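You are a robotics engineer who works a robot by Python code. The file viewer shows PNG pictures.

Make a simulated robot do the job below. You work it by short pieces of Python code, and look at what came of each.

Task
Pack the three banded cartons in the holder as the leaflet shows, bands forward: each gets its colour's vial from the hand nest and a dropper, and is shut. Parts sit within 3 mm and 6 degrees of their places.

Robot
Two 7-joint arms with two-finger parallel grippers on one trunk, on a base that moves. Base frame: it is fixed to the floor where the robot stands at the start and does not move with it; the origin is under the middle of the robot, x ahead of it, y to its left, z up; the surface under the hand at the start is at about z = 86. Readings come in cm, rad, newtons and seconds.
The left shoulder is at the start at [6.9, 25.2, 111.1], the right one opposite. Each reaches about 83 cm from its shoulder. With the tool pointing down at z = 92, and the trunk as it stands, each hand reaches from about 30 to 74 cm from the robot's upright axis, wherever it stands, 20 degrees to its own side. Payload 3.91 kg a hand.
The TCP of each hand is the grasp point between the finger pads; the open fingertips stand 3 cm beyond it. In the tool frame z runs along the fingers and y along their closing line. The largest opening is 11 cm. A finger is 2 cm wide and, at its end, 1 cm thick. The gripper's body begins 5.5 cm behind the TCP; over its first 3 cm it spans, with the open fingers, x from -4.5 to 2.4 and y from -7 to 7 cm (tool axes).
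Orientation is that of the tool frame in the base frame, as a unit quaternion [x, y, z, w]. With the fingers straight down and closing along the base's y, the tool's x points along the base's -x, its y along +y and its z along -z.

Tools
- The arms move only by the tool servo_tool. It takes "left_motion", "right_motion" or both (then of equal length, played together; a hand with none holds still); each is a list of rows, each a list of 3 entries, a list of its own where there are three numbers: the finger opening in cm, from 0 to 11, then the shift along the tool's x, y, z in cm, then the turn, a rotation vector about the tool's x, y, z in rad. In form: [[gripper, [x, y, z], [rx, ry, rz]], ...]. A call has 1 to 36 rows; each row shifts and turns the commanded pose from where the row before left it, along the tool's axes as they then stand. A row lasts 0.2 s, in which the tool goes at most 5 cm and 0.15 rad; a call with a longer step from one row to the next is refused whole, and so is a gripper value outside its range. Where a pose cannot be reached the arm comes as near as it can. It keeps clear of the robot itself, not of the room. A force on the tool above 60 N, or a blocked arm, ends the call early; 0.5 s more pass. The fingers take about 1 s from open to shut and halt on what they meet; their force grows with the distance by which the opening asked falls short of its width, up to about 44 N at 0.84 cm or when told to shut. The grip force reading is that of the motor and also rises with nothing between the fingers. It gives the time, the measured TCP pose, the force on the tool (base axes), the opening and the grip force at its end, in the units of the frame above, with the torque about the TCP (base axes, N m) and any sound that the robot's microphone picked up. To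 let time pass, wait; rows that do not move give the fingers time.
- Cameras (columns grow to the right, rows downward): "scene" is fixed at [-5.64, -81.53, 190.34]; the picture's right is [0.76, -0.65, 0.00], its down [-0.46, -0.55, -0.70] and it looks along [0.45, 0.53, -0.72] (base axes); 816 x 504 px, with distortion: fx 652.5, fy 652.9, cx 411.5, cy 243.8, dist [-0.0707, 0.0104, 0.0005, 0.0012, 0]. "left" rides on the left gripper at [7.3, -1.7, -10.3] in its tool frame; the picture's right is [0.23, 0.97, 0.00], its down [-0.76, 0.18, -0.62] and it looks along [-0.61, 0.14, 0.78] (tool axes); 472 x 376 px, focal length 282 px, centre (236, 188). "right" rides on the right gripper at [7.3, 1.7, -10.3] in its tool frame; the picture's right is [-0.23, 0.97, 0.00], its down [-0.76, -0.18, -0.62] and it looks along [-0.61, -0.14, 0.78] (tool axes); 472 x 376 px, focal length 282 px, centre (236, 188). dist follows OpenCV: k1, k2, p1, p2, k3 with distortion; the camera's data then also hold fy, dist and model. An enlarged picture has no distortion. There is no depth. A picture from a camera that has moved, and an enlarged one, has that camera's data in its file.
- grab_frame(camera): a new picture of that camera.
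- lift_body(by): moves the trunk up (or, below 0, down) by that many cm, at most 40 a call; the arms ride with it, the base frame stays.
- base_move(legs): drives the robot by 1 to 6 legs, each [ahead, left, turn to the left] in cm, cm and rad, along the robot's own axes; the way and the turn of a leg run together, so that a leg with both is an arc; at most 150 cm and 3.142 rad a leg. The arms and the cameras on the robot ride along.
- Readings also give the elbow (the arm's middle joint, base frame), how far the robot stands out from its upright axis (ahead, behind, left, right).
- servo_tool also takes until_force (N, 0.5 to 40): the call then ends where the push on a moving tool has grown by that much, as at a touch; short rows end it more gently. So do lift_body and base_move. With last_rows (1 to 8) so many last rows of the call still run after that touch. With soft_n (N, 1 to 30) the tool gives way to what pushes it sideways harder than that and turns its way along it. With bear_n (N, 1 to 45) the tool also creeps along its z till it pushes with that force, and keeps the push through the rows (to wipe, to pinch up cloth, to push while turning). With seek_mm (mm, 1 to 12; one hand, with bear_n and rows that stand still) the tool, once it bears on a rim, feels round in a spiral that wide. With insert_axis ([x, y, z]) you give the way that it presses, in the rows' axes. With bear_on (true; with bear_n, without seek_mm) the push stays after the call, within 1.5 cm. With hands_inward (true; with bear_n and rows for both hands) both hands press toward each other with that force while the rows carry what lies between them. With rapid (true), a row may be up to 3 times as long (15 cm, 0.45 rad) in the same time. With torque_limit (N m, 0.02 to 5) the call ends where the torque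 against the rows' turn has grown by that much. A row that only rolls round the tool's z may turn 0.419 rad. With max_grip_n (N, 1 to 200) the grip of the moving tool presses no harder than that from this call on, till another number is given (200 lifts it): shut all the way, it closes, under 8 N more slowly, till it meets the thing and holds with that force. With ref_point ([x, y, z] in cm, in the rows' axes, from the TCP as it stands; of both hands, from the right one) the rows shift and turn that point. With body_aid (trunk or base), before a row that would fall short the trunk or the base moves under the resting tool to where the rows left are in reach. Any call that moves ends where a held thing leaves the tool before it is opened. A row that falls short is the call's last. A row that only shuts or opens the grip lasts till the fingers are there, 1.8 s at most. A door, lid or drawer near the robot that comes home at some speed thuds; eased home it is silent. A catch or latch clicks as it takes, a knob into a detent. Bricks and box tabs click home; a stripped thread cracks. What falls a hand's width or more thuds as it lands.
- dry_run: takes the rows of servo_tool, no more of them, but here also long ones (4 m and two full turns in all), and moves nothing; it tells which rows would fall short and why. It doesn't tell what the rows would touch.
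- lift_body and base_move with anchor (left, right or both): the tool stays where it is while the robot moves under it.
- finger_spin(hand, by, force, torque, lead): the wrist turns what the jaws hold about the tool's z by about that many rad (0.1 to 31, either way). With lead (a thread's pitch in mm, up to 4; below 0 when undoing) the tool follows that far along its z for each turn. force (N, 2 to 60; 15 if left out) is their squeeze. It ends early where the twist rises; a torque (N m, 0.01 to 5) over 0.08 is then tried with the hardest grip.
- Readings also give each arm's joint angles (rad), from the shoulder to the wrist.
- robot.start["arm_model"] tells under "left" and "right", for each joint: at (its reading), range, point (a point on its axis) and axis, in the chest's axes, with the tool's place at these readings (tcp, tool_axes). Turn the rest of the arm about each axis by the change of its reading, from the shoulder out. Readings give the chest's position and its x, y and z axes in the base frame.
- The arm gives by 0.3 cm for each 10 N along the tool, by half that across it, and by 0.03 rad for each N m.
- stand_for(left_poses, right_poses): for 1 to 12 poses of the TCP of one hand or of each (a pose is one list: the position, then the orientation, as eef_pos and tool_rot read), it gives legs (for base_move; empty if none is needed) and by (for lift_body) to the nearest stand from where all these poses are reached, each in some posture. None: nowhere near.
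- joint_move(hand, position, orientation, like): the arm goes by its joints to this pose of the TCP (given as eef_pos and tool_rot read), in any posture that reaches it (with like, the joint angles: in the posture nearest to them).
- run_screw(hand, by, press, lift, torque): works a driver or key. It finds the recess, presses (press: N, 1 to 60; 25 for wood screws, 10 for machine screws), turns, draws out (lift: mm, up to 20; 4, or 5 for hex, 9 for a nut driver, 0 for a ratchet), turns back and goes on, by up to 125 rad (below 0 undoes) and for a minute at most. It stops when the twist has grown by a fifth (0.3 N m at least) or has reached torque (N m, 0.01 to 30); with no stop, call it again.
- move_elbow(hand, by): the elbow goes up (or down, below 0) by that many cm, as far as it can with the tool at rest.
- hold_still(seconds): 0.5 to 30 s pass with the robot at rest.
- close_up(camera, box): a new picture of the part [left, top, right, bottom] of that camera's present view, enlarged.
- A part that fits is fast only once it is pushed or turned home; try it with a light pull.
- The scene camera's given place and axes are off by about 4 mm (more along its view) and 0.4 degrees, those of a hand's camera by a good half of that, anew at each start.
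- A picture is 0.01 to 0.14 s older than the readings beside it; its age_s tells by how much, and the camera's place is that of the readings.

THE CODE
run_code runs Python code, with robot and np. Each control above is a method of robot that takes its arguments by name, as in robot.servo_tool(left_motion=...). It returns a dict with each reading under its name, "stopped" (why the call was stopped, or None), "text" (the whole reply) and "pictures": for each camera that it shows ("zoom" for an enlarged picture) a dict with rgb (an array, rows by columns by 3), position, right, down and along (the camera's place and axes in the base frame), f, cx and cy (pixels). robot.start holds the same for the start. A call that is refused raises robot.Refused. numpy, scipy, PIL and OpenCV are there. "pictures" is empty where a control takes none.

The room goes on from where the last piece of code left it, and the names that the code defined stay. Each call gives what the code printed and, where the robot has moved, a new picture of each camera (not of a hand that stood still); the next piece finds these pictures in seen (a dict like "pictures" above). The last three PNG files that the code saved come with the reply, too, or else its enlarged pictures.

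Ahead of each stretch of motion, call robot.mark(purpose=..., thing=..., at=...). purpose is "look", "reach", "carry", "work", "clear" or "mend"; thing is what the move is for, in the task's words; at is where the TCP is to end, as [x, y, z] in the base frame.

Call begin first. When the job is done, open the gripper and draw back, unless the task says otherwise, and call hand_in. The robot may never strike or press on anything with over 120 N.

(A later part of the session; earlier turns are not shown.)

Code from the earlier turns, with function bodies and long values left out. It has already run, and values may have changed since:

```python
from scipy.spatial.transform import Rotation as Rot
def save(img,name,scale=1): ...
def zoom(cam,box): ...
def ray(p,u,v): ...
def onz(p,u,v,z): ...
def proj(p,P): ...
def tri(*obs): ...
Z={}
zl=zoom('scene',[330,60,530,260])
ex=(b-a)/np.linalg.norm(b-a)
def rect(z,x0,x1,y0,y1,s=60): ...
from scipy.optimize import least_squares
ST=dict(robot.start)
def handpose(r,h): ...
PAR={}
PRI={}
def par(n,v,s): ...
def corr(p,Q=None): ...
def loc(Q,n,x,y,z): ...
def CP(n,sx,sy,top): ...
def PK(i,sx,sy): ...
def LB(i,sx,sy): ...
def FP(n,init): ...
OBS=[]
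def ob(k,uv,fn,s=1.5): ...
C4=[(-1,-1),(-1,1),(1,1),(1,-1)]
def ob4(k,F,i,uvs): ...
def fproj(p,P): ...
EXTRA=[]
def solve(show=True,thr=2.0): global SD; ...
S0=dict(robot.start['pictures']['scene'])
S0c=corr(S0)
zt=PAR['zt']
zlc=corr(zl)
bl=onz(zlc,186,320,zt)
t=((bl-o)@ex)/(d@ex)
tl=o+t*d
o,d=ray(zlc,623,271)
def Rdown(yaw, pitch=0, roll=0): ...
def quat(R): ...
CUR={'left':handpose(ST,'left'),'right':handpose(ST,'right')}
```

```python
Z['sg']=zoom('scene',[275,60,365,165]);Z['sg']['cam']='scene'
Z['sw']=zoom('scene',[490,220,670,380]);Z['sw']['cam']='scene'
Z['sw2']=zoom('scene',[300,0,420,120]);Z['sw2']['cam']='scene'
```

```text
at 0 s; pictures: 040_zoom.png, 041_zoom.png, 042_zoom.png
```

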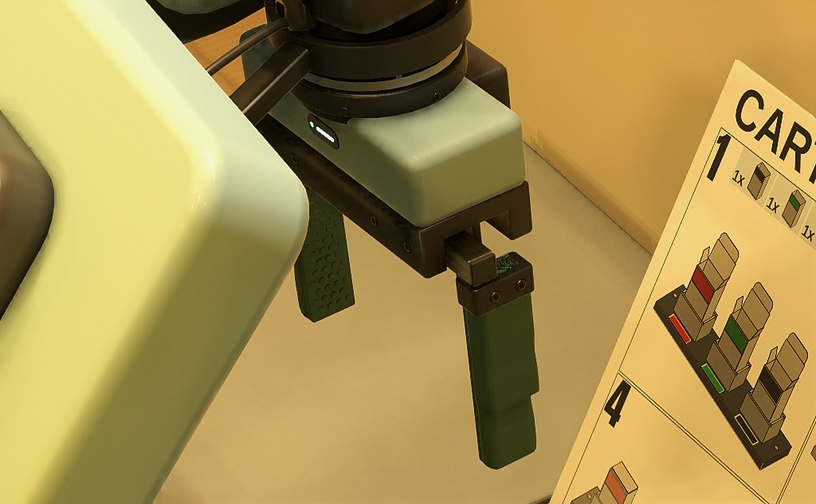

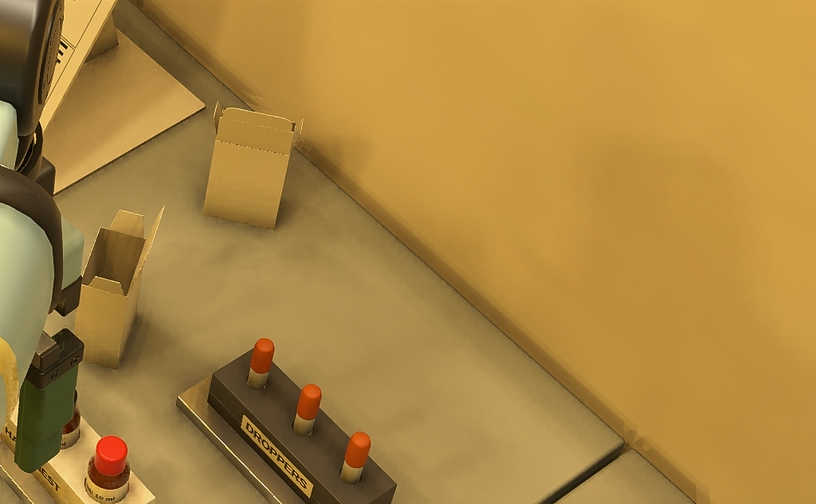

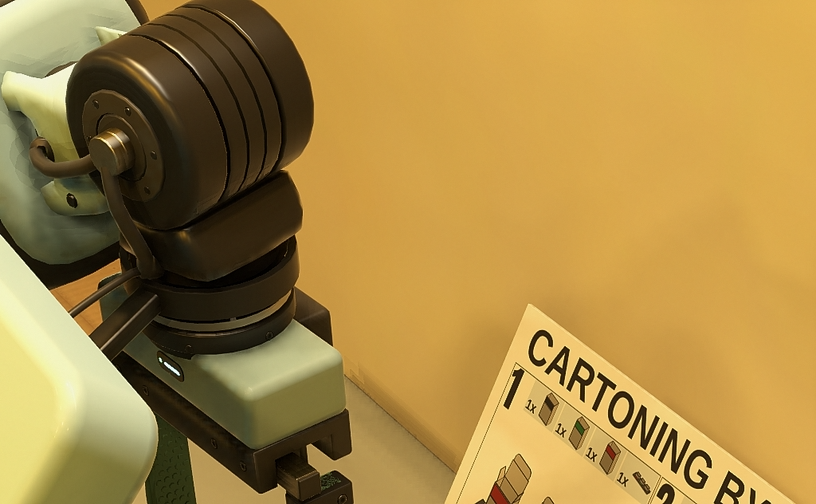

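```python
from scipy.spatial.transform import Slerp
from scipy.interpolate import CubicSpline, PchipInterpolator
def rows_from(poses,P0,R0):
    out=[];P,R=np.array(P0,float),R0
    for g,p,r in poses:
        out.append([float(np.clip(g,0,11)),(R.T@(np.array(p)-P)).tolist(),Rot.from_matrix(R.T@r).as_rotvec().tolist()])
        P,R=np.array(p,float),r
    return out
def dry(h,wps,start=None):
    # wps: (pos,yaw,pitch) ; long rows
    P0,R0=CUR[h]
    r=robot.dry_run(**{h+'_motion':rows_from([(7,p,Rdown(*a)) for p,*a in wps],P0,R0)})
    return r['text']
for sh in [(0,0),(4,-8),(6,-10)]:
    s=np.array([*sh,0])
    print('==',sh)
    print('L',dry('left',[(np.array([47.9,12.8,104])-s,2.5),(np.array([47.9,12.8,93.7])-s,2.5),(np.array([47.9,12.8,104])-s,2.5),(np.array([46,0,108])-s,1.2),(np.array([49.1,-17.3,104])-s,-0.09),(np.array([49.1,-17.3,95])-s,-0.09)]))
    print('R',dry('right',[(np.array([55.8,-30.4,104])-s,-1.03),(np.array([55.8,-30.4,93.7])-s,-1.03),(np.array([55.8,-30.4,104])-s,-1.03),(np.array([50.8,0.7,104])-s,-0.09),(np.array([50.8,0.7,95])-s,-0.09),(np.array([50.8,0.7,104])-s,-0.09),
      (np.array([58,-30,106])-s,-2.0,-0.3),(np.array([67,-31,102])-s,-2.55,-0.5),(np.array([70,-29,93.7])-s,-2.55,-0.5),(np.array([62,-31,104])-s,-2.55,-0.5),(np.array([52,-20,106])-s,-1.3,-0.5),(np.array([50,-8.3,104])-s,-0.09,-0.5),(np.array([50,-8.3,95])-s,-0.09,-0.5)]))
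```

```text
== (0, 0)
L left hand would fall short: row 5, 6 (row 5: the arm would meet the robot's body; short by 5.1 cm and 0.349 rad; no clear posture reaches the last pose from here; it does with the base 10.0 cm ahead and 0.0 to the left; it does with the tool turned by [-0.262, 0.017, 0.0] rad about the base axes; with body_aid the robot looks for a place from which the rows are in reach)
R right hand would fall short: row 4, 5, 6, 7, 12, 13 (row 4: joint 2 at its end (1 is at the shoulder); short by 17.6 cm and 0.524 rad; another posture of the arm reaches the last pose; with body_aid the robot looks for a place from which the rows are in reach)
== (4, -8)
L every row is in reach
R right hand would fall short: row 4, 5, 6, 7, 12, 13 (row 4: joint 2 at its end (1 is at the shoulder); short by 23.8 cm and 0.698 rad; another posture of the arm reaches the last pose; with body_aid the robot looks for a place from which the rows are in reach)
== (6, -10)
L every row is in reach
R right hand would fall short: row 4, 5, 6, 7, 12, 13 (row 4: joint 2 at its end (1 is at the shoulder); short by 24.8 cm and 0.733 rad; another posture of the arm reaches the last pose; with body_aid the robot looks for a place from which the rows are in reach)
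at 0 s; pictures: scene
```

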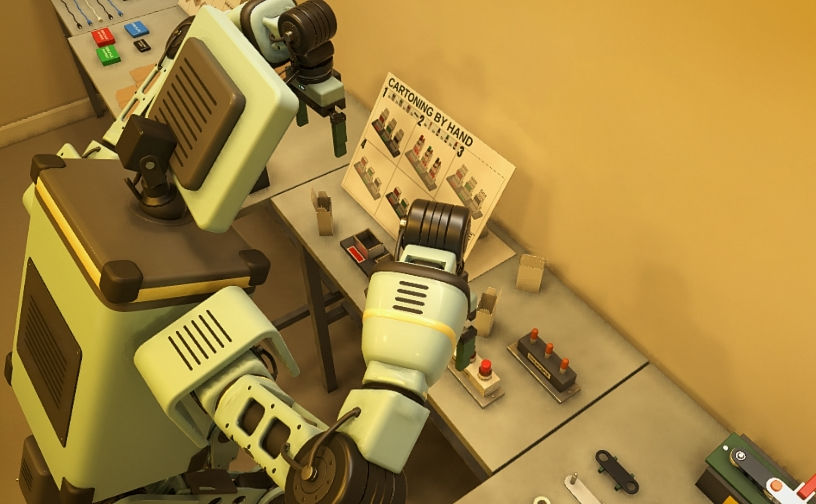

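```python
AM=robot.start['arm_model']
LAST=dict(robot.start)
def chest(r=None):
    r=r or LAST
    return np.array(r['chest position'],float),np.array(r['chest axes'],float).T
def fk(h,q,ch=None,full=False):
    m=AM[h];R=np.eye(3);t=np.zeros(3);pts=[];axs=[]
    for i in range(7):
        a=np.array(m['axis'][i]);a/=np.linalg.norm(a);p=np.array(m['point'][i])
        pts.append(R@p+t);axs.append(R@a)
        Ri=Rot.from_rotvec(a*(q[i]-m['at'][i])).as_matrix()
        t=R@(p-Ri@p)+t;R=R@Ri
    cp,cR=ch or chest()
    P=cR@(R@np.array(m['tcp'])+t)+cp;RR=cR@R@np.array(m['tool_axes']).T
    if full: return P,RR,np.array([cR@p+cp for p in pts]),np.array([cR@a for a in axs])
    return P,RR
def ik(h,P,R,q0,ch=None,w=0.02):
    lo,hi=np.array(AM[h]['range']).T
    def f(q):
        p,r=fk(h,q,ch)
        return np.r_[(p-P),20*Rot.from_matrix(r@R.T).as_rotvec(),w*(q-q0)]
    s=least_squares(f,np.clip(q0,lo+.06,hi-.06),bounds=(lo+.05,hi-.05))
    return s.x,np.linalg.norm(s.fun[:6])
for h in ('left','right'):
    P,R,pts,axs=fk(h,LAST[h+'_joint angles'],full=True);print(P,Rot.from_matrix(R).as_quat());print(pts)
for sh in [(0,0),(4,-8),(5,-5)]:
    cp,cR=chest();ch=(cp+[*sh,0],cR)
    q=np.array([2.4,0.7,-1.3,1.5,-1,1.8,-1.2]);print(sh)
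    for P,a in [((54,-31,108),(-1.03,)),((55.8,-30.4,93.7),(-1.03,)),((50.8,0.7,104),(-0.09,)),((50.8,0.7,95),(-0.09,)),((70,-29,93.7),(-2.55,-0.45)),((50,-8.3,104),(-0.09,-0.45)),((50,-8.3,95),(-0.09,-0.45)),((46,-40,95),(-0.09,)),((58,-48,95),(-0.09,))]:
        q,e=ik('right',np.array(P),Rdown(*a),q,ch);print(P,a,q,round(e,2),fk('right',q,ch,True)[2][3])
```

```text
[ 43.16   2.19 122.23] [ 0.  1. -0.  0.]
[[  6.91  18.14 111.04]
 [  6.91  25.14 111.04]
 [ 15.25  27.23 116.11]
 [ 34.91  29.24 128.81]
 [ 39.21  21.3  133.73]
 [ 43.14   2.21 141.22]
 [ 43.15   2.21 135.73]]
[ 32.73 -40.58 116.12] [ 0.  1. -0. -0.]
[[  6.91 -18.26 111.04]
 [  6.91 -25.26 111.04]
 [  6.31 -34.45 114.91]
 [  7.47 -55.41 125.43]
 [ 16.24 -52.2  129.69]
 [ 32.74 -40.57 135.12]
 [ 32.74 -40.57 129.63]]
(0, 0)
(54, -31, 108) (-1.03,) [ 2.36  0.85 -1.5   1.54 -1.39  1.85 -1.38] 0.0 [ 30.11 -48.29 117.93]
(55.8, -30.4, 93.7) (-1.03,) [ 2.13  0.86 -1.6   1.59 -1.54  1.58 -1.39] 0.0 [ 30.85 -48.54 112.19]
(50.8, 0.7, 104) (-0.09,) [ 2.27  0.16 -1.48  1.42 -1.4   1.72 -1.76] 0.0 [ 39.54 -27.56 117.85]
(50.8, 0.7, 95) (-0.09,) [ 2.14  0.18 -1.57  1.49 -1.51  1.59 -1.74] 0.0 [ 40.12 -28.24 113.18]
(70, -29, 93.7) (-2.55, -0.45) [ 2.01  0.7  -1.46  1.16 -1.58  1.17 -0.15] 0.0 [ 34.25 -44.42 109.67]
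(50, -8.3, 104) (-0.09, -0.45) [ 2.18  0.31 -1.43  1.29 -1.09  1.96 -1.93] 0.0 [ 39.27 -32.59 114.94]
(50, -8.3, 95) (-0.09, -0.45) [ 2.05  0.33 -1.49  1.34 -1.2   1.83 -1.98] 0.0 [ 39.32 -33.36 110.39]
(46, -40, 95) (-0.09,) [ 2.06  1.26 -1.47  1.91 -1.54  1.66 -2.4 ] 0.0 [ 19.81 -56.08 111.21]
(58, -48, 95) (-0.09,) [ 2.09  1.   -1.49  1.21 -1.6   1.66 -2.84] 0.0 [ 27.45 -51.61 111.48]
(4, -8)
(54, -31, 108) (-1.03,) [ 2.36  0.77 -1.48  1.73 -1.31  1.82 -1.11] 0.0 [ 35.68 -54.37 118.62]
(55.8, -30.4, 93.7) (-1.03,) [ 2.13  0.78 -1.6   1.78 -1.53  1.58 -1.11] 0.0 [ 36.61 -54.56 112.44]
(50.8, 0.7, 104) (-0.09,) [ 2.28 -0.04 -1.46  1.35 -1.39  1.71 -1.63] 0.0 [ 43.26 -28.82 118.11]
(50.8, 0.7, 95) (-0.09,) [ 2.15 -0.03 -1.57  1.42 -1.5   1.58 -1.61] 0.0 [ 44.02 -29.39 113.37]
(70, -29, 93.7) (-2.55, -0.45) [ 1.96  0.68 -1.39  1.43 -1.75  1.22  0.15] 0.0 [ 38.45 -51.97 108.26]
(50, -8.3, 104) (-0.09, -0.45) [ 2.1   0.14 -1.29  1.33 -1.16  1.96 -1.72] 0.0 [ 44.23 -35.19 112.62]
(50, -8.3, 95) (-0.09, -0.45) [ 1.96  0.17 -1.37  1.38 -1.27  1.84 -1.77] 0.0 [ 44.04 -36.1  107.81]
(46, -40, 95) (-0.09,) [ 1.93  1.19 -1.3   2.15 -1.54  1.71 -2.1 ] 0.0 [ 25.96 -63.06 109.64]
(58, -48, 95) (-0.09,) [ 1.97  1.04 -1.33  1.58 -1.63  1.72 -2.53] 0.0 [ 30.14 -60.55 109.68]
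(5, -5)
(54, -31, 108) (-1.03,) [ 2.36  0.86 -1.46  1.78 -1.32  1.84 -1.15] 0.0 [ 34.88 -53.5  118.04]
(55.8, -30.4, 93.7) (-1.03,) [ 2.13  0.87 -1.59  1.83 -1.53  1.58 -1.16] 0.0 [ 35.64 -53.75 112.17]
(50.8, 0.7, 104) (-0.09,) [ 2.28  0.05 -1.45  1.49 -1.38  1.72 -1.59] 0.0 [ 44.57 -29.1  118.01]
(50.8, 0.7, 95) (-0.09,) [ 2.14  0.07 -1.56  1.56 -1.51  1.59 -1.56] 0.0 [ 45.24 -29.64 113.27]
(70, -29, 93.7) (-2.55, -0.45) [ 1.96  0.76 -1.4   1.48 -1.71  1.21  0.12] 0.0 [ 37.85 -51.17 108.54]
(50, -8.3, 104) (-0.09, -0.45) [ 2.09  0.24 -1.28  1.45 -1.13  1.96 -1.69] 0.0 [ 44.9  -35.41 112.21]
(50, -8.3, 95) (-0.09, -0.45) [ 1.95  0.27 -1.36  1.5  -1.26  1.84 -1.75] 0.0 [ 44.57 -36.31 107.45]
(46, -40, 95) (-0.09,) [ 1.93  1.28 -1.3   2.16 -1.54  1.7  -2.18] 0.0 [ 24.09 -61.36 110.  ]
(58, -48, 95) (-0.09,) [ 1.96  1.11 -1.33  1.57 -1.62  1.71 -2.59] 0.0 [ 29.37 -58.72 109.8 ]
at 0 s; pictures: none, as the robot has not moved
```

```python
cp,cR=chest();ch=(cp+[5,-7,0],cR)
q0=np.array(LAST['right_joint angles'])
for qq in ([2.4,0.8,-1.3,1.7,-1.2,1.8,-1.2],[2.0,0.9,-1.1,1.7,-1.2,1.8,-1.2]):
    q1,e=ik('right',np.array([55.8,-30.4,105]),Rdown(-1.03),np.array(qq),ch);print(q1,e)
    for t in np.linspace(0,1,6):
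        P,R,pts,_=fk('right',q0+(q1-q0)*t,ch,True);print(P,R[:,2],pts[3])
s=np.array([5,-7,0])
print('L',dry('left',[(np.array([47.9,12.8,104])-s,2.5),(np.array([47.9,12.8,93.7])-s,2.5),(np.array([47.9,12.8,104])-s,2.5),(np.array([46,0,108])-s,1.2),(np.array([49.1,-17.3,104])-s,-0.09),(np.array([49.1,-17.3,95])-s,-0.09),(np.array([49.1,-17.3,98])-s,1.48),(np.array([49.1,-17.3,98])-s,-0.09,0.6)]))
```

```text
[ 2.28  0.79 -1.46  1.74 -1.38  1.79 -1.12] 4.914831725422783e-06
[ 37.73 -47.58 116.12] [-0. -0. -1.] [ 12.47 -62.41 125.43]
[ 39.22 -51.38 111.53] [ 0.04  0.21 -0.98] [ 12.01 -65.07 117.36]
[ 43.2  -49.88 106.58] [ 0.03  0.36 -0.93] [ 16.33 -65.38 110.71]
[ 48.35 -44.   103.74] [-0.03  0.4  -0.92] [ 23.75 -63.35 107.94]
[ 52.7  -36.42 103.44] [-0.07  0.27 -0.96] [ 31.54 -59.28 110.14]
[ 55.8 -30.4 105. ] [ 0.  0. -1.] [ 36.93 -53.68 116.66]
[ 2.12  0.76 -1.24  1.74 -1.47  1.92 -1.1 ] 7.693073323895221e-06
[ 37.73 -47.58 116.12] [-0. -0. -1.] [ 12.47 -62.41 125.43]
[ 39.13 -51.67 111.7 ] [ 0.04  0.19 -0.98] [ 12.23 -65.08 117.31]
[ 42.87 -50.78 106.72] [ 0.02  0.32 -0.95] [ 16.42 -65.36 110.4 ]
[ 47.98 -45.5  103.63] [-0.03  0.35 -0.94] [ 23.67 -63.26 106.9 ]
[ 52.6  -37.84 103.25] [-0.06  0.24 -0.97] [ 31.67 -59.02 107.92]
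[ 55.8 -30.4 105. ] [ 0.  0. -1.] [ 37.94 -53.1  113.15]
L every row is in reach
at 0 s; pictures: scene
```

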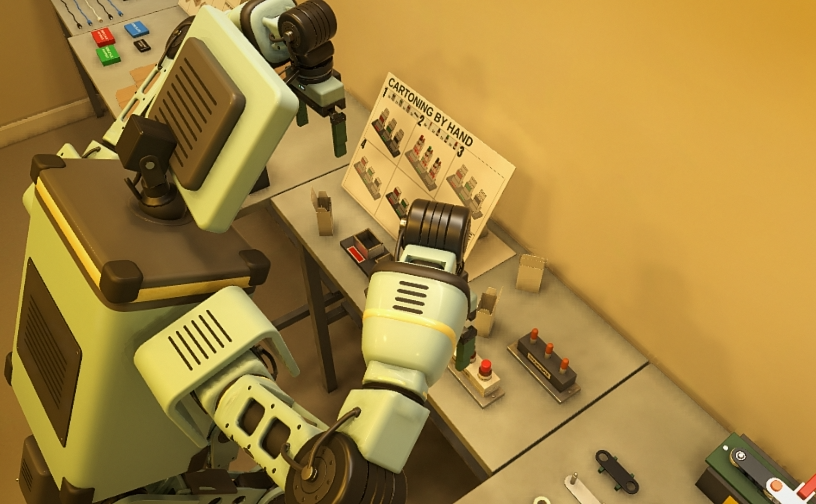

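```python
def upd(r,hands=('left','right'),quiet=False):
    global LAST
    LAST=r
    if not quiet:
        print('stopped:',r['stopped'],'t',r['time_s'])
        for h in hands:
            P,R=handpose(r,h);e=Rot.from_matrix(R@Rot.from_quat([0,1,0,0]).as_matrix().T).as_euler('ZYX')
            print(h,P,'yaw/pitch/roll',np.round([e[0],-e[1],e[2]],3).tolist(),'F',r[h+'_ft_force'],'M',r[h+'_moment'],'g',r[h+'_gripper_width'],r[h+'_grasp_force'],'q',r[h+'_joint angles'])
        for l in r['text'].split('\n'):
            if not any(l.startswith(x) for x in ('time_s','left_','right_','trunk travel','robot x','stands out','chest')): print('  |',l)
    return r
robot.mark(purpose='reach',thing='red-banded carton',at=[55.8,-30.4,93.7])
r=upd(robot.base_move(legs=[[5,-7,0]]))
print(r['robot x, y, heading'],r['chest position'])
```

```text
stopped: None t 1.4
left [ 48.04  -4.47 122.28] yaw/pitch/roll [0.002, 0.004, -0.002] F [-0.6, 0.0, 0.2] M [0.0, 0.0, 0.02] g 10.98 0.0 q [2.623, 0.213, -1.358, 1.422, -1.056, 1.937, -1.775]
right [ 37.59 -47.51 116.18] yaw/pitch/roll [0.0, -0.0, 0.0] F [0.2, 0.5, 0.1] M [-0.02, -0.04, -0.01] g 10.98 0.1 q [0.66, 1.974, 0.396, 2.047, -0.939, 1.834, -2.527]
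[4.99, -6.66, 0.0] [9.95, -6.81, 111.93]
at 1 s; pictures: scene, right, left
```

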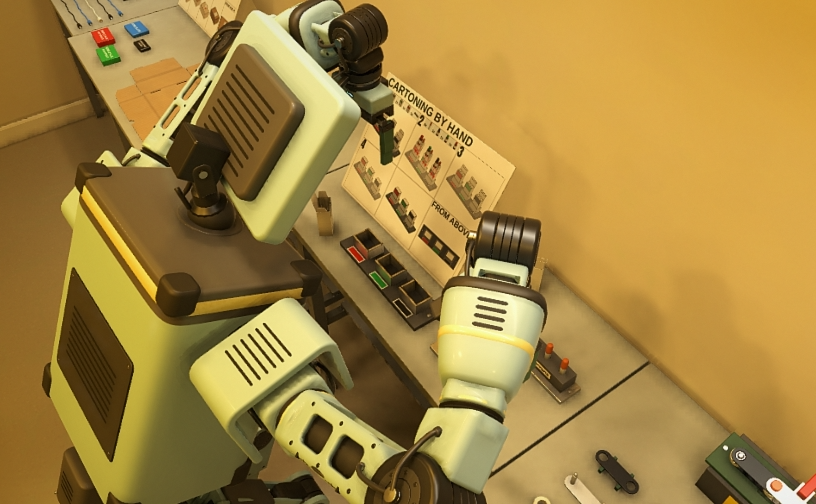

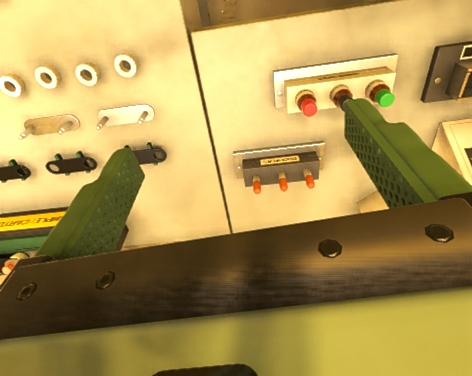

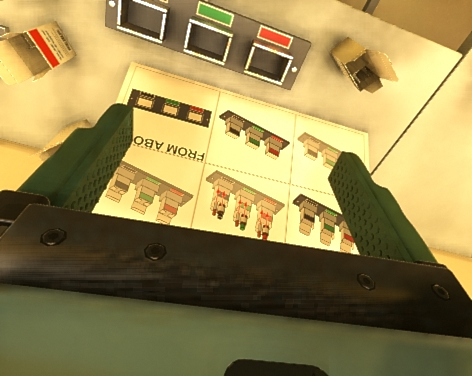

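```python
def zm(k,cam,box):
    Z[k]=zoom(cam,box);Z[k]['cam']=cam;return Z[k]
zm('l4','left',[325,30,405,100]);zm('sh2','scene',[365,250,445,335]);zm('l5','left',[120,80,300,170])
```

```text
at 1 s; pictures: 054_zoom.png, 055_zoom.png, 056_zoom.png
```

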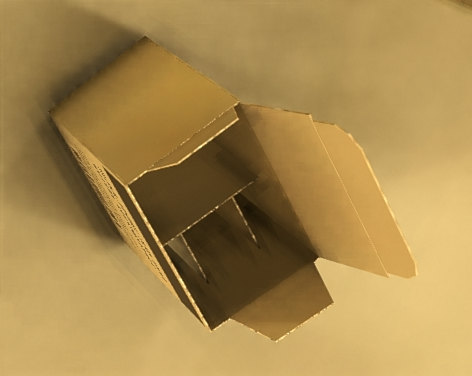

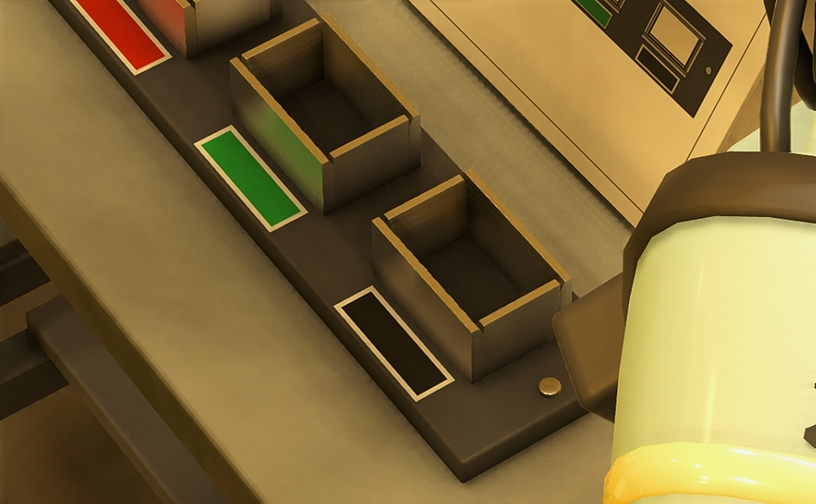

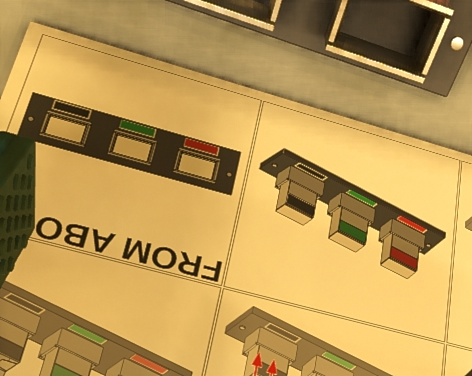

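```python
zm('r4','right',[268,48,402,125]);zm('r5','right',[228,132,332,202]);zm('l6','left',[0,12,90,92])
```

```text
at 1 s; pictures: 057_zoom.png, 058_zoom.png, 059_zoom.png
```

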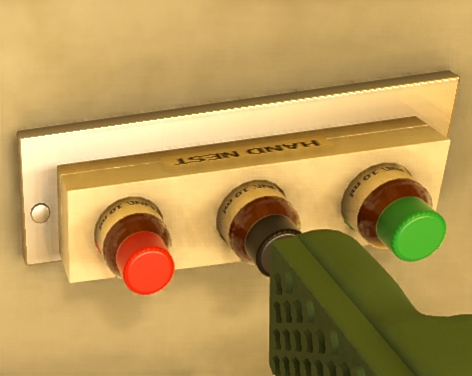

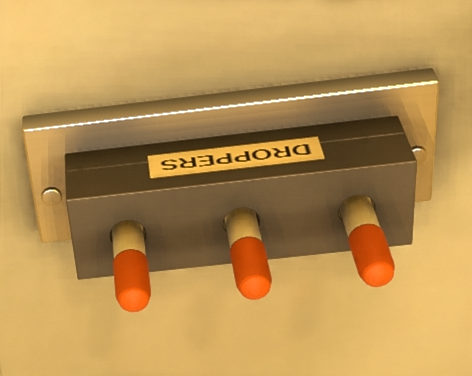

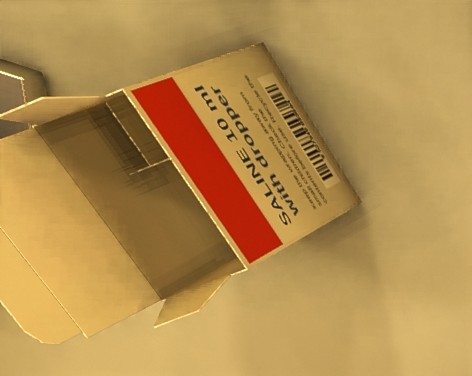

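```python
zm('lh4','left',[235,15,317,90]);zm('lh5','left',[110,0,240,75]);zm('sd','scene',[515,330,595,410])
```

```text
at 1 s; pictures: 060_zoom.png, 061_zoom.png, 062_zoom.png
```

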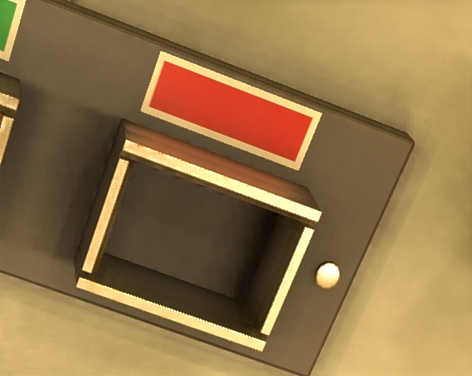

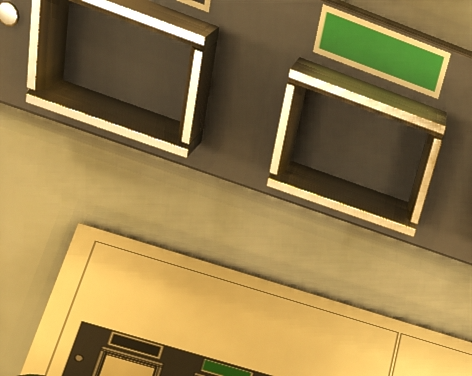

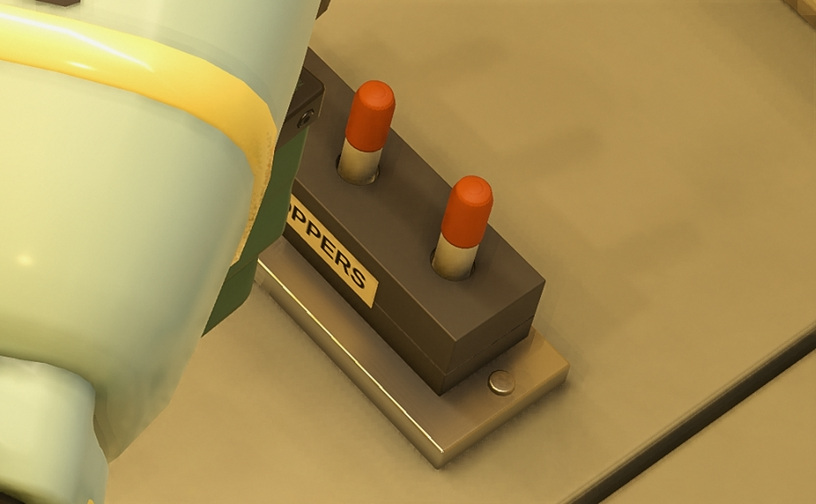

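```python
ob('l4',(50,111),CP('A',-1,1,0));ob('l4',(146,36),CP('A',1,1,0));ob('l4',(126,186),CP('A',-1,1,1));ob('l4',(240,102),CP('A',1,1,1));ob('l4',(318,258),CP('A',1,-1,1));ob('l4',(211,331),CP('A',-1,-1,1))
ob4('sh2',LB,0,[(271,232),(194,144),(231,125),(307,212)]);ob4('sh2',LB,-1,[(418,401),(334,306),(372,286),(455,380)])
ob4('sh2',PK,0,[(323,165),(230,60),(328,13),(420,114)]);ob4('sh2',PK,-1,[(472,334),(372,220),(473,169),(571,278)])
ob('l6',(263,42),CP('B',-1,-1,0));ob('l6',(361,202),CP('B',-1,1,0));ob('l6',(123,89),CP('B',-1,-1,1));ob('l6',(247,268),CP('B',-1,1,1));ob('l6',(34,125),CP('B',1,-1,1));ob('l6',(162,299),CP('B',1,1,1))
ob4('lh4',LB,1,[(161,51),(322,112),(300,170),(141,111)]);ob4('lh4',PK,1,[(125,140),(321,213),(262,351),(77,287)])
ob4('lh5',LB,0,[(323,4),(451,55),(438,98),(313,51)]);ob4('lh5',PK,0,[(290,69),(445,127),(414,236),(267,185)]);ob4('lh5',PK,-1,[None,(205,37),(187,157),(26,102)])
ob('r4',(65,192),FP('n1',0));ob('r4',(69,283),FP('n2',0));ob('r4',(149,271),FP('vr',0))
ob('r4',(418,236),FP('vg',(46.8,-31,93.6)));ob('r2',(393,240),FP('vg',0));ob('r2',(263,255),FP('vk',(46.3,-35.7,93.6)))
EXTRA.append(lambda Q:(Q['vk2']-Q['vr2'])/0.02);EXTRA.append(lambda Q:(Q['vg2']-Q['vr2'])/0.05);EXTRA.append(lambda Q:(Q['n12']-Q['n22'])/0.02)
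ob('r5',(67,200),FP('d1',(55,-49,89)));ob('r3',(69,199),FP('d1',0));ob('sd',(456,342),FP('d1',0))
ob('r5',(77,279),FP('d2',(59,-49,89)));ob('r3',(85,269),FP('d2',0));ob('sd',(546,281),FP('d2',0))
ob('r5',(133,295),FP('p0',(57,-47,93)));ob('r3',(125,295),FP('p0',0));ob('sd',(472,197),FP('p0',0))
ob('r5',(254,282),FP('p1',(57,-43,93)));ob('r3',(239,284),FP('p1',0));ob('sd',(375,101),FP('p1',0))
ob('r5',(376,269),FP('p2',(57,-39,93)));ob('r3',(354,272),FP('p2',0))
EXTRA.append(lambda Q:(Q['p22']-Q['p12'])/0.05);EXTRA.append(lambda Q:(Q['p02']-Q['p12'])/0.05)
solve()
```

```text
rms 0.7848722860417614
  big l1 [326. 272.] [ 1.89 -2.46]
  big s2 [311. 260.] [-2.73 -1.51]
  big l2 [65. 54.] [3.45 1.29]
  big l2 [189. 221.] [3.23 0.05]
  big s3 [453. 414.] [-2.69 -1.47]
  big r2 [ 70. 183.] [-2.66  2.6 ]
  big l4 [146.  36.] [-1.88  2.4 ]
  big l6 [263.  42.] [-3.42  0.08]
  big l6 [123.  89.] [-3.41 -1.07]
  big l6 [ 34. 125.] [-2.94  0.79]
  big lh5 [ 26. 102.] [-2.7  -2.12]
  big r4 [ 65. 192.] [ 3.48 -1.76]
scenet0 0.364±0.287; scener0 0.001±0.002; scenet1 -0.250±0.283; scener1 -0.010±0.002; scenet2 1.348±0.292; scener2 -0.020±0.002; leftt0 -0.360±0.235; leftr0 -0.002±0.002; leftt1 -0.496±0.221; leftr1 0.015±0.002; leftt2 -0.278±0.176; leftr2 -0.015±0.001; rightt0 0.647±0.264; rightr0 -0.008±0.003; rightt1 0.069±0.173; rightr1 -0.001±0.003; rightt2 0.050±0.160; rightr2 -0.016±0.002; zt 86.370±0.201; cw 4.708±0.018; cd 2.883±0.016; ch 7.260±0.035; Ax 46.990±0.213; Ay 12.509±0.248; Aa 2.523±0.004; Bx 55.714±0.202; By -29.787±0.243; Ba -1.007±0.005; Cx 70.250±0.217; Cy -27.802±0.254; Ca -2.522±0.013; Hx 49.468±0.205; Hy -8.223±0.241; Ha -0.071±0.002; Hp 8.885±0.016; pw 5.843±0.018; pd 4.044±0.016; pz 3.990±0.042; bz 1.273±0.042; lw 4.928±0.017; l0 -3.943±0.016; l1 -2.386±0.016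; n10 44.328±0.207; n11 -41.696±0.251; n12 90.126±0.222; n20 47.873±0.211; n21 -41.978±0.250; n22 90.128±0.221; vr0 46.283±0.209; vr1 -39.570±0.250; vr2 93.766±0.228; vg0 46.968±0.215; vg1 -30.650±0.255; vg2 93.753±0.230; vk0 46.587±0.223; vk1 -35.110±0.252; vk2 93.766±0.229; d10 55.617±0.215; d11 -49.824±0.254; d12 90.369±0.229; d20 59.018±0.219; d21 -50.141±0.255; d22 90.535±0.236; p00 57.461±0.207; p01 -48.007±0.252; p02 93.775±0.212; p10 57.766±0.208; p11 -44.041±0.251; p12 93.762±0.212; p20 58.053±0.219; p21 -40.103±0.250; p22 93.750±0.217
at 1 s; pictures: none, as the robot has not moved
```

```python
for k in Z:
    Z[k]['ep']=0 if (k in ('r1','r2','r3','l1','l2','l3','lh1','lh2','lh3','rh1') or Z[k]['cam']=='scene') else 1
par('ox',0,1);par('oy',0,1);par('oa',0,0.02)
def corr(p,Q=None):
    Q=Q or PAR; c=p['cam']
    M=np.stack([p['right'],p['down'],p['along']],1)
    t=np.array([Q[f'{c}t{i}'] for i in range(3)]);r=np.array([Q[f'{c}r{i}'] for i in range(3)])
    M2=M@Rot.from_rotvec(r).as_matrix();pos=np.array(p['position'])+M@t
    if c=='scene' or p.get('ep',1)==0:
        a=Q['oa'];Rz=np.array([[np.cos(a),-np.sin(a),0],[np.sin(a),np.cos(a),0],[0,0,1]])
        M2=Rz@M2;pos=Rz@pos+[Q['ox'],Q['oy'],0]
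    q=dict(p);q['position']=pos;q['right'],q['down'],q['along']=M2.T
    return q
solve()
```

```text
rms 0.7210193060238492
  big s2 [311. 260.] [-3.66 -1.55]
  big r2 [ 70. 183.] [-3.14  1.81]
  big l6 [263.  42.] [-2.91  0.95]
  big r4 [ 65. 192.] [ 4.09 -0.71]
  big r5 [ 77. 279.] [ 3.19 -0.22]
scenet0 -0.020±0.259; scener0 0.001±0.002; scenet1 0.101±0.264; scener1 -0.002±0.002; scenet2 -0.621±0.506; scener2 -0.003±0.002; leftt0 -0.124±0.186; leftr0 -0.002±0.002; leftt1 0.006±0.159; leftr1 0.004±0.002; leftt2 -0.016±0.152; leftr2 -0.000±0.002; rightt0 0.186±0.182; rightr0 -0.002±0.003; rightt1 -0.025±0.152; rightr1 -0.011±0.003; rightt2 0.011±0.149; rightr2 -0.002±0.002; zt 85.384±0.290; cw 4.812±0.030; cd 2.949±0.022; ch 7.422±0.051; Ax 47.985±0.194; Ay 13.226±0.269; Aa 2.505±0.005; Bx 56.130±0.188; By -30.224±0.173; Ba -1.027±0.005; Cx 70.951±0.248; Cy -28.446±0.194; Ca -2.545±0.012; Hx 50.156±0.179; Hy -8.036±0.193; Ha -0.088±0.003; Hp 9.096±0.047; pw 5.982±0.035; pd 4.133±0.027; pz 4.058±0.046; bz 1.296±0.041; lw 5.045±0.030; l0 -4.039±0.025; l1 -2.448±0.020; n10 44.309±0.174; n11 -42.192±0.189; n12 89.254±0.293; n20 47.914±0.184; n21 -42.537±0.190; n22 89.256±0.293; vr0 46.353±0.179; vr1 -40.067±0.179; vr2 92.967±0.287; vg0 47.203±0.188; vg1 -30.969±0.175; vg2 92.956±0.290; vk0 46.770±0.197; vk1 -35.505±0.176; vk2 92.967±0.288; d10 55.690±0.211; d11 -50.661±0.221; d12 89.434±0.289; d20 59.162±0.224; d21 -51.034±0.226; d22 89.571±0.291; p00 57.629±0.207; p01 -48.846±0.214; p02 92.889±0.263; p10 58.008±0.207; p11 -44.805±0.203; p12 92.876±0.263; p20 58.370±0.217; p21 -40.801±0.195; p22 92.861±0.267; ox 0.008±0.033; oy 0.138±0.052; oa 0.003±0.001
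at 1 s; pictures: none, as the robot has not moved
```

```python
def shot(p):
    if 'shot' not in p:
        p['shot']='S'+p['cam'][0]+'_'.join(f'{v:.2f}' for v in p['position'])+f"_{p['along'][0]:.3f}"
    s=p['shot']
    if p['cam']!='scene' and s+'t0' not in PAR:
        for i in range(3): par(f'{s}t{i}',0,0.04);par(f'{s}r{i}',0,0.0015)
    return s
def corr(p,Q=None):
    Q=Q or PAR; c=p['cam'];s=p.get('shot')
    M=np.stack([p['right'],p['down'],p['along']],1)
    t=np.array([Q[f'{c}t{i}']+Q.get(f'{s}t{i}',0) for i in range(3)]);r=np.array([Q[f'{c}r{i}']+Q.get(f'{s}r{i}',0) for i in range(3)])
    M2=M@Rot.from_rotvec(r).as_matrix();pos=np.array(p['position'])+M@t
    if c=='scene' or p.get('ep',1)==0:
        a=Q['oa'];Rz=np.array([[np.cos(a),-np.sin(a),0],[np.sin(a),np.cos(a),0],[0,0,1]])
        M2=Rz@M2;pos=Rz@pos+[Q['ox'],Q['oy'],0]
    q=dict(p);q['position']=pos;q['right'],q['down'],q['along']=M2.T
    return q
for o in OBS: shot(o[0])
def show(pre=None):
    print('; '.join(f'{n} {PAR[n]:.3f}±{SD[n]:.3f}' for n in PAR if (n.startswith(pre) if pre else not n.startswith('S'))))
solve(False);show();print({n[-22:]:round(PAR[n],4) for n in PAR if n[0]=='S'})
```

```text
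rms 0.5013676986263471
  big s2 [311. 260.] [-2.83 -1.37]
scenet0 -0.132±0.262; scener0 0.001±0.002; scenet1 -0.022±0.258; scener1 -0.003±0.002; scenet2 0.009±0.436; scener2 -0.001±0.002; leftt0 0.021±0.173; leftr0 -0.001±0.002; leftt1 0.001±0.160; leftr1 -0.000±0.002; leftt2 -0.068±0.155; leftr2 0.000±0.002; rightt0 -0.022±0.160; rightr0 0.001±0.003; rightt1 0.029±0.152; rightr1 -0.002±0.003; rightt2 0.092±0.152; rightr2 -0.001±0.002; zt 85.698±0.269; cw 4.780±0.027; cd 2.928±0.021; ch 7.400±0.046; Ax 47.963±0.200; Ay 13.016±0.256; Aa 2.503±0.005; Bx 55.957±0.192; By -30.236±0.163; Ba -1.030±0.005; Cx 70.653±0.242; Cy -28.473±0.182; Ca -2.548±0.012; Hx 50.087±0.183; Hy -8.109±0.186; Ha -0.091±0.003; Hp 9.053±0.042; pw 5.956±0.031; pd 4.110±0.025; pz 3.983±0.044; bz 1.241±0.041; lw 5.020±0.028; l0 -4.021±0.023; l1 -2.439±0.019; n10 44.157±0.182; n11 -42.096±0.173; n12 89.641±0.276; n20 47.728±0.192; n21 -42.431±0.174; n22 89.643±0.276; vr0 46.076±0.188; vr1 -40.046±0.167; vr2 93.535±0.275; vg0 46.892±0.194; vg1 -31.051±0.169; vg2 93.538±0.278; vk0 46.487±0.203; vk1 -35.572±0.168; vk2 93.535±0.276; d10 55.560±0.214; d11 -50.445±0.195; d12 89.598±0.274; d20 59.029±0.226; d21 -50.813±0.199; d22 89.698±0.276; p00 57.435±0.212; p01 -48.660±0.190; p02 93.106±0.251; p10 57.810±0.212; p11 -44.651±0.182; p12 93.104±0.251; p20 58.151±0.222; p21 -40.656±0.177; p22 93.105±0.255; ox 0.122±0.091; oy 0.041±0.116; oa 0.002±0.002
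{'83_0.46_132.66_0.607t0': np.float64(0.013), '83_0.46_132.66_0.607r0': np.float64(0.0002), '83_0.46_132.66_0.607t1': np.float64(-0.0287), '83_0.46_132.66_0.607r1': np.float64(0.001), '83_0.46_132.66_0.607t2': np.float64(0.0433), '83_0.46_132.66_0.607r2': np.float64(0.0008), '_-38.79_126.35_0.606t0': np.float64(-0.0138), '_-38.79_126.35_0.606r0': np.float64(-0.0001), '_-38.79_126.35_0.606t1': np.float64(0.0061), '_-38.79_126.35_0.606r1': np.float64(-0.001), '_-38.79_126.35_0.606t2': np.float64(0.0003), '_-38.79_126.35_0.606r2': np.float64(-0.0005), '8_-6.16_132.49_0.609t0': np.float64(-0.0122), '8_-6.16_132.49_0.609r0': np.float64(-0.0004), '8_-6.16_132.49_0.609t1': np.float64(0.0287), '8_-6.16_132.49_0.609r1': np.float64(-0.001), '8_-6.16_132.49_0.609t2': np.float64(-0.0474), '8_-6.16_132.49_0.609r2': np.float64(-0.0008), '_-45.65_126.53_0.606t0': np.float64(0.0128), '_-45.65_126.53_0.606r0': np.float64(0.0003), '_-45.65_126.53_0.606t1': np.float64(-0.0049), '_-45.65_126.53_0.606r1': np.float64(0.0007), '_-45.65_126.53_0.606t2': np.float64(0.0033), '_-45.65_126.53_0.606r2': np.float64(0.0003)}
at 1 s; pictures: none, as the robot has not moved
```

```python
for n in PRI:
    if n[0]=='S' and n[-2]=='t': PRI[n]=(0,0.06)
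def shot(p):
    if 'shot' not in p:
        p['shot']='S'+p['cam'][0]+'_'.join(f'{v:.2f}' for v in p['position'])+f"_{p['along'][0]:.3f}"
    s=p['shot']
    if p['cam']!='scene' and s+'t0' not in PAR:
        for i in range(3): par(f'{s}t{i}',0,0.06);par(f'{s}r{i}',0,0.0015)
    return s
def ypr(R,near=0):
    e=Rot.from_matrix(R@Rot.from_quat([0,1,0,0]).as_matrix().T).as_euler('ZYX')
    y=e[0]+2*np.pi*np.round((near-e[0])/(2*np.pi));return np.array([y,-e[1],e[2]])
# state vector: x,y,z,yaw,pitch,roll,grip
CMD={}
for h in ('left','right'):
    P,R=handpose(LAST,h);CMD[h]=np.r_[P,ypr(R),11.0]
def W(h,p=None,yaw=None,pitch=None,roll=None,g=None,base=None):
    w=(CMD[h] if base is None else base).copy()
    if p is not None: w[:3]=p
    for i,v in zip((3,4,5,6),(yaw,pitch,roll,g)):
        if v is not None: w[i]=v
    return w
def plan(start,wps,v=4.0,om=0.135,blend=3.0,ease=True,nmin=1):
    pts=[np.array(start,float)]+[np.array(w,float) for w in wps]
    def cost(a,b): return max(np.linalg.norm(b[:3]-a[:3])/v,Rot.from_matrix(Rdown(*a[3:6]).T@Rdown(*b[3:6])).magnitude()/om,1e-6)
    dense=[pts[0]]
    for i in range(1,len(pts)):
        a,b=pts[i-1],pts[i]
        if i<len(pts)-1 and blend>0:
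            c=pts[i+1];la=np.linalg.norm(b[:3]-a[:3]);lc=np.linalg.norm(c[:3]-b[:3])
            fa=min(0.45,blend/max(la,1e-6));fc=min(0.45,blend/max(lc,1e-6))
            p0=b+(a-b)*fa;p2=b+(c-b)*fc;s=dense[-1]
            dense+=[s+(p0-s)*t for t in np.linspace(0,1,30)[1:]]
            dense+=[(1-t)**2*p0+2*t*(1-t)*b+t*t*p2 for t in np.linspace(0,1,20)[1:]]
        else:
            s=dense[-1];dense+=[s+(b-s)*t for t in np.linspace(0,1,30)[1:]]
    dense=np.array(dense);s=np.r_[0,np.cumsum([cost(a,b) for a,b in zip(dense[:-1],dense[1:])])]
    n=max(nmin,int(np.ceil(s[-1]+(1.5 if ease else 0))))
    wts=np.ones(n)
    if ease and n>=4: wts[0]=0.5;wts[-1]=0.3;wts[-2]=0.7
    elif ease and n>1: wts[-1]=0.5
    u=np.cumsum(wts)/wts.sum()*s[-1]
    return [np.array([np.interp(x,s,dense[:,j]) for j in range(7)]) for x in u]
def torows(h,states,start=None):
    s0=CMD[h] if start is None else start
    return rows_from([(w[6],w[:3],Rdown(*w[3:6])) for w in states],s0[:3],Rdown(*s0[3:6]))
def meas(h,r=None):
    P,R=handpose(r or LAST,h);return np.r_[P,ypr(R,CMD[h][3]),CMD[h][6]]
def run(left=None,right=None,check=True,quiet=False,frommeas=True,**kw):
    S={h:list(s) for h,s in (('left',left),('right',right)) if s is not None}
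    n=max(len(s) for s in S.values())
    for h in S: S[h]+= [S[h][-1]]*(n-len(S[h]))
    assert n<=36,n
    args={h+'_motion':torows(h,S[h],meas(h) if frommeas else None) for h in S}
    if check:
        t=robot.dry_run(**args)['text']
        if 'fall short' in t: print(t);raise RuntimeError('out of reach')
    r=robot.servo_tool(**args,**kw);upd(r,tuple(S),quiet)
    for h in S:
        CMD[h]=S[h][-1].copy()
        if not quiet: print('  err',h,np.round(meas(h)[:6]-CMD[h][:6],3).tolist(),'rows',n)
        if r['stopped']: CMD[h]=meas(h)
    return r
def go(h,*wps,v=4.0,om=0.135,blend=3.0,ease=True,tail=0,**kw):
    st=plan(CMD[h],wps,v,om,blend,ease);st+=[st[-1]]*tail
    return run(**{h:st},**kw)
Q=PAR
robot.mark(purpose='reach',thing='black-banded carton',at=[Q['Ax'],Q['Ay'],93.6])
r=go('left',W('left',(47,11,108),yaw=2.2,g=7.5),W('left',(Q['Ax'],Q['Ay'],101.5),yaw=Q['Aa'],pitch=0,roll=0,g=7.0))
```

```text
stopped: None t 6.3
left [ 47.97  12.78 101.48] yaw/pitch/roll [2.503, 0.007, -0.002] F [-0.1, 0.3, 1.1] M [0.01, -0.05, 0.02] g 7.0 0.0 q [2.62, 0.801, -1.911, 2.075, -1.213, 1.457, 0.548]
  | left joints allow a turn about the tool's z of: [3.491, -2.618]
  err left [0.007, -0.236, -0.02, -0.0, 0.007, -0.002] rows 21
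at 6 s; pictures: scene, left
```

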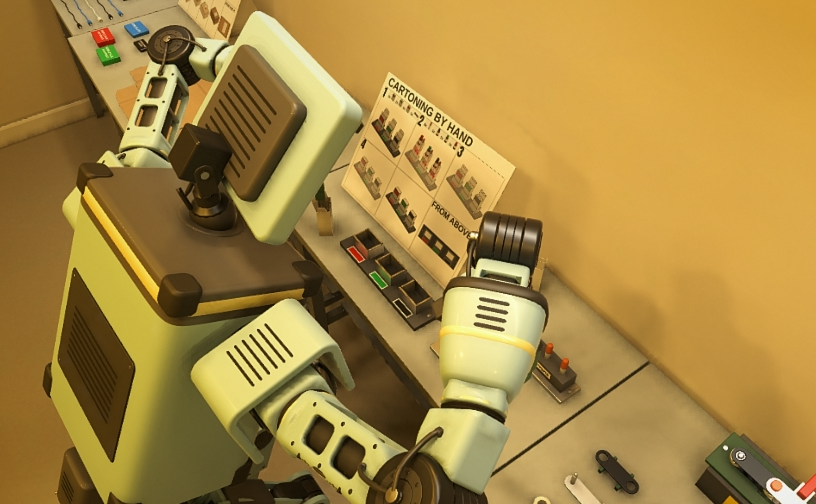

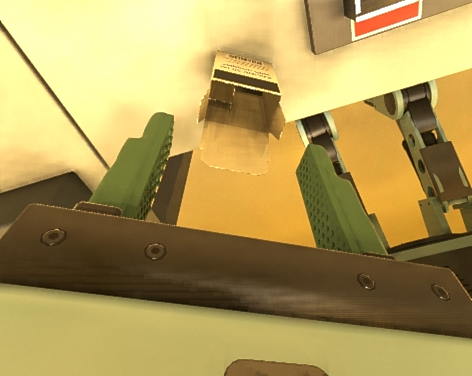

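```python
zm('l7','left',[165,40,325,180]);zm('l8','left',[195,42,295,122]);zm('l9','left',[295,0,445,70])
print(Z['l7']['position'],seen['left']['position'])
P,R=handpose(LAST,'left');print(R.T@(Z['l7']['position']-P))
print(fk('left',LAST['left_joint angles'])[0], LAST['chest position'])
```

```text
[ 54.88   9.94 111.79] [ 54.88   9.94 111.79]
[  7.17  -1.86 -10.36]
[ 47.95  12.75 101.56] [10.15, -7.07, 111.98]
at 6 s; pictures: 066_zoom.png, 067_zoom.png, 068_zoom.png
```

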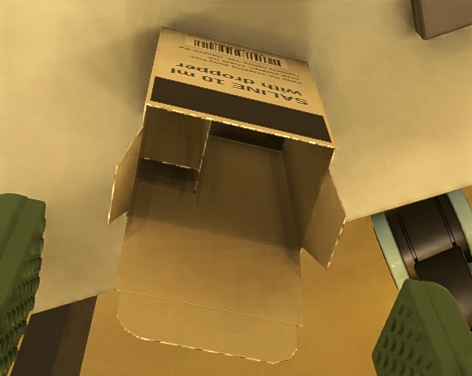

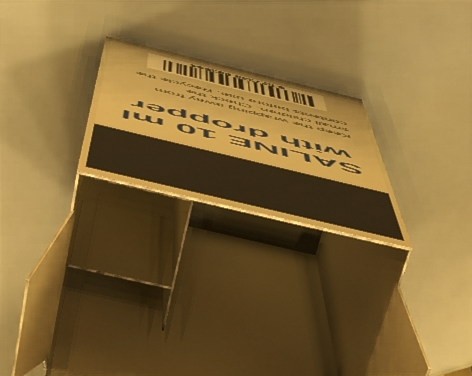

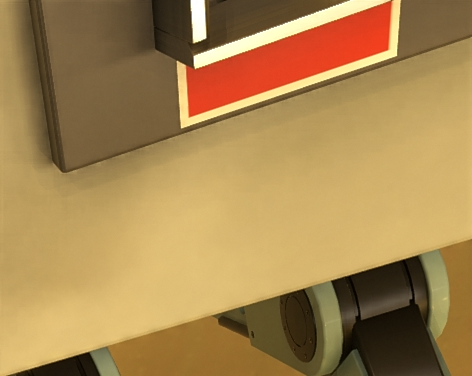

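```python
def ob(k,uv,fn,s=1.5): shot(Z[k]);OBS.append((Z[k],np.array(uv,float),fn,s,k))
ob('l8',(105,37),CP('A',-1,-1,0),2);ob('l8',(361,98),CP('A',-1,1,0),2);ob('l8',(78,170),CP('A',-1,-1,1),2);ob('l8',(411,249),CP('A',-1,1,1),2)
ob('l7',(301,248),CP('A',1,1,1),2)
ob('l9',(181,128),LB(1,-1,1));ob('l9',(397,57),LB(1,-1,-1));ob('l9',(193,68),PK(1,-1,1))
solve(False);show()
g=robot.grab_frame(camera='left');print(g.keys(),g['text'])
print({n[-2:]:round(PAR[n],4) for n in PAR if n.startswith(Z['l8']['shot'])})
```

```text
rms 0.5001227388315592
  big s2 [311. 260.] [-2.75 -1.24]
scenet0 -0.182±0.262; scener0 0.001±0.002; scenet1 -0.056±0.255; scener1 -0.003±0.002; scenet2 0.390±0.350; scener2 -0.002±0.002; leftt0 -0.081±0.075; leftr0 -0.001±0.002; leftt1 -0.138±0.117; leftr1 -0.001±0.002; leftt2 -0.147±0.132; leftr2 -0.001±0.002; rightt0 -0.015±0.148; rightr0 0.001±0.003; rightt1 0.009±0.140; rightr1 -0.001±0.003; rightt2 0.024±0.141; rightr2 -0.001±0.002; zt 85.956±0.205; cw 4.761±0.020; cd 2.910±0.017; ch 7.362±0.037; Ax 47.765±0.065; Ay 12.738±0.066; Aa 2.504±0.004; Bx 55.733±0.102; By -30.277±0.109; Ba -1.030±0.005; Cx 70.347±0.133; Cy -28.523±0.124; Ca -2.548±0.012; Hx 49.885±0.064; Hy -8.267±0.063; Ha -0.090±0.003; Hp 9.002±0.025; pw 5.923±0.022; pd 4.087±0.019; pz 3.960±0.038; bz 1.238±0.036; lw 4.993±0.020; l0 -4.002±0.017; l1 -2.426±0.016; n10 44.000±0.133; n11 -42.076±0.142; n12 89.880±0.227; n20 47.552±0.140; n21 -42.409±0.142; n22 89.882±0.226; vr0 45.909±0.138; vr1 -40.037±0.135; vr2 93.754±0.235; vg0 46.717±0.139; vg1 -31.093±0.126; vg2 93.757±0.237; vk0 46.315±0.153; vk1 -35.588±0.131; vk2 93.754±0.235; d10 55.351±0.162; d11 -50.377±0.164; d12 89.826±0.225; d20 58.804±0.171; d21 -50.741±0.167; d22 89.922±0.229; p00 57.214±0.155; p01 -48.600±0.158; p02 93.319±0.206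; p10 57.585±0.151; p11 -44.612±0.149; p12 93.316±0.206; p20 57.921±0.160; p21 -40.639±0.141; p22 93.318±0.211; ox 0.134±0.099; oy 0.023±0.119; oa 0.002±0.002
dict_keys(['stopped', 'text', 'taken', 'pictures']) taken
{'t0': np.float64(-0.0043), 'r0': np.float64(0.0001), 't1': np.float64(-0.0201), 'r1': np.float64(0.0003), 't2': np.float64(0.0125), 'r2': np.float64(-0.0005)}
at 6 s; pictures: none, as the robot has not moved
```

```python
def mount(h):
    s=1 if h=='right' else -1
    t=np.array([7.304,1.703*s,-10.3])
    al=np.array([-0.6064,-0.1414*s,0.7825]);al/=np.linalg.norm(al)
    ri=np.array([-0.2271*s,0.9739,0]);ri-=al*(ri@al);ri/=np.linalg.norm(ri)
    return t,np.stack([ri,np.cross(al,ri),al],1)
def tcp_pic(p,h):
    t,M=mount(h);R=np.stack([p['right'],p['down'],p['along']],1)@M.T
    R=Rot.from_matrix(R).as_matrix();return np.array(p['position'])-R@t,R
def sync(h,k=0.5,p=None):
    p=p or robot.grab_frame(camera=h)['pictures'][h]
    P,R=tcp_pic(p,h);w=np.r_[P,ypr(R,CMD[h][3]),CMD[h][6]];m=meas(h)
    print(h,'pic-cmd',np.round((w-CMD[h])[:6],3).tolist(),'read-cmd',np.round((m-CMD[h])[:6],3).tolist())
    CMD[h]=CMD[h]+k*(0.65*w+0.35*m-CMD[h])
    return w
sync('left',0.6)
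Q=PAR
robot.mark(purpose='reach',thing='black-banded carton',at=[Q['Ax'],Q['Ay'],93.8])
r=go('left',W('left',(Q['Ax'],Q['Ay'],99.5),yaw=Q['Aa'],pitch=0,roll=0),W('left',(Q['Ax'],Q['Ay'],93.8),yaw=Q['Aa'],pitch=0,roll=0,g=6.4),v=2.5,blend=1,frommeas=False)
r=run(left=[W('left',g=0)],frommeas=False,max_grip_n=6,check=False)
```

```text
left pic-cmd [-0.02, -0.026, 0.047, -0.001, 0.008, -0.0] read-cmd [0.007, -0.236, -0.02, -0.0, 0.007, -0.002]
stopped: None t 8.1
left [47.72 12.56 93.7 ] yaw/pitch/roll [2.503, 0.002, 0.001] F [-0.3, -0.3, -0.2] M [0.06, -0.02, 0.02] g 6.4 0.1 q [2.478, 0.792, -1.995, 2.126, -1.393, 1.319, 0.611]
  | left joints allow a turn about the tool's z of: [3.491, -2.443]
  err left [-0.045, -0.178, -0.1, -0.002, 0.002, 0.001] rows 5
stopped: None t 9.7
left [47.76 12.61 93.69] yaw/pitch/roll [2.503, 0.002, 0.001] F [0.0, -0.2, -0.3] M [0.01, 0.05, 0.01] g 4.73 6.8 q [2.478, 0.794, -1.995, 2.124, -1.393, 1.319, 0.609]
  | left joints allow a turn about the tool's z of: [3.491, -2.443]
  err left [-0.005, -0.128, -0.11, -0.002, 0.002, 0.001] rows 1
at 10 s; pictures: scene, left
```

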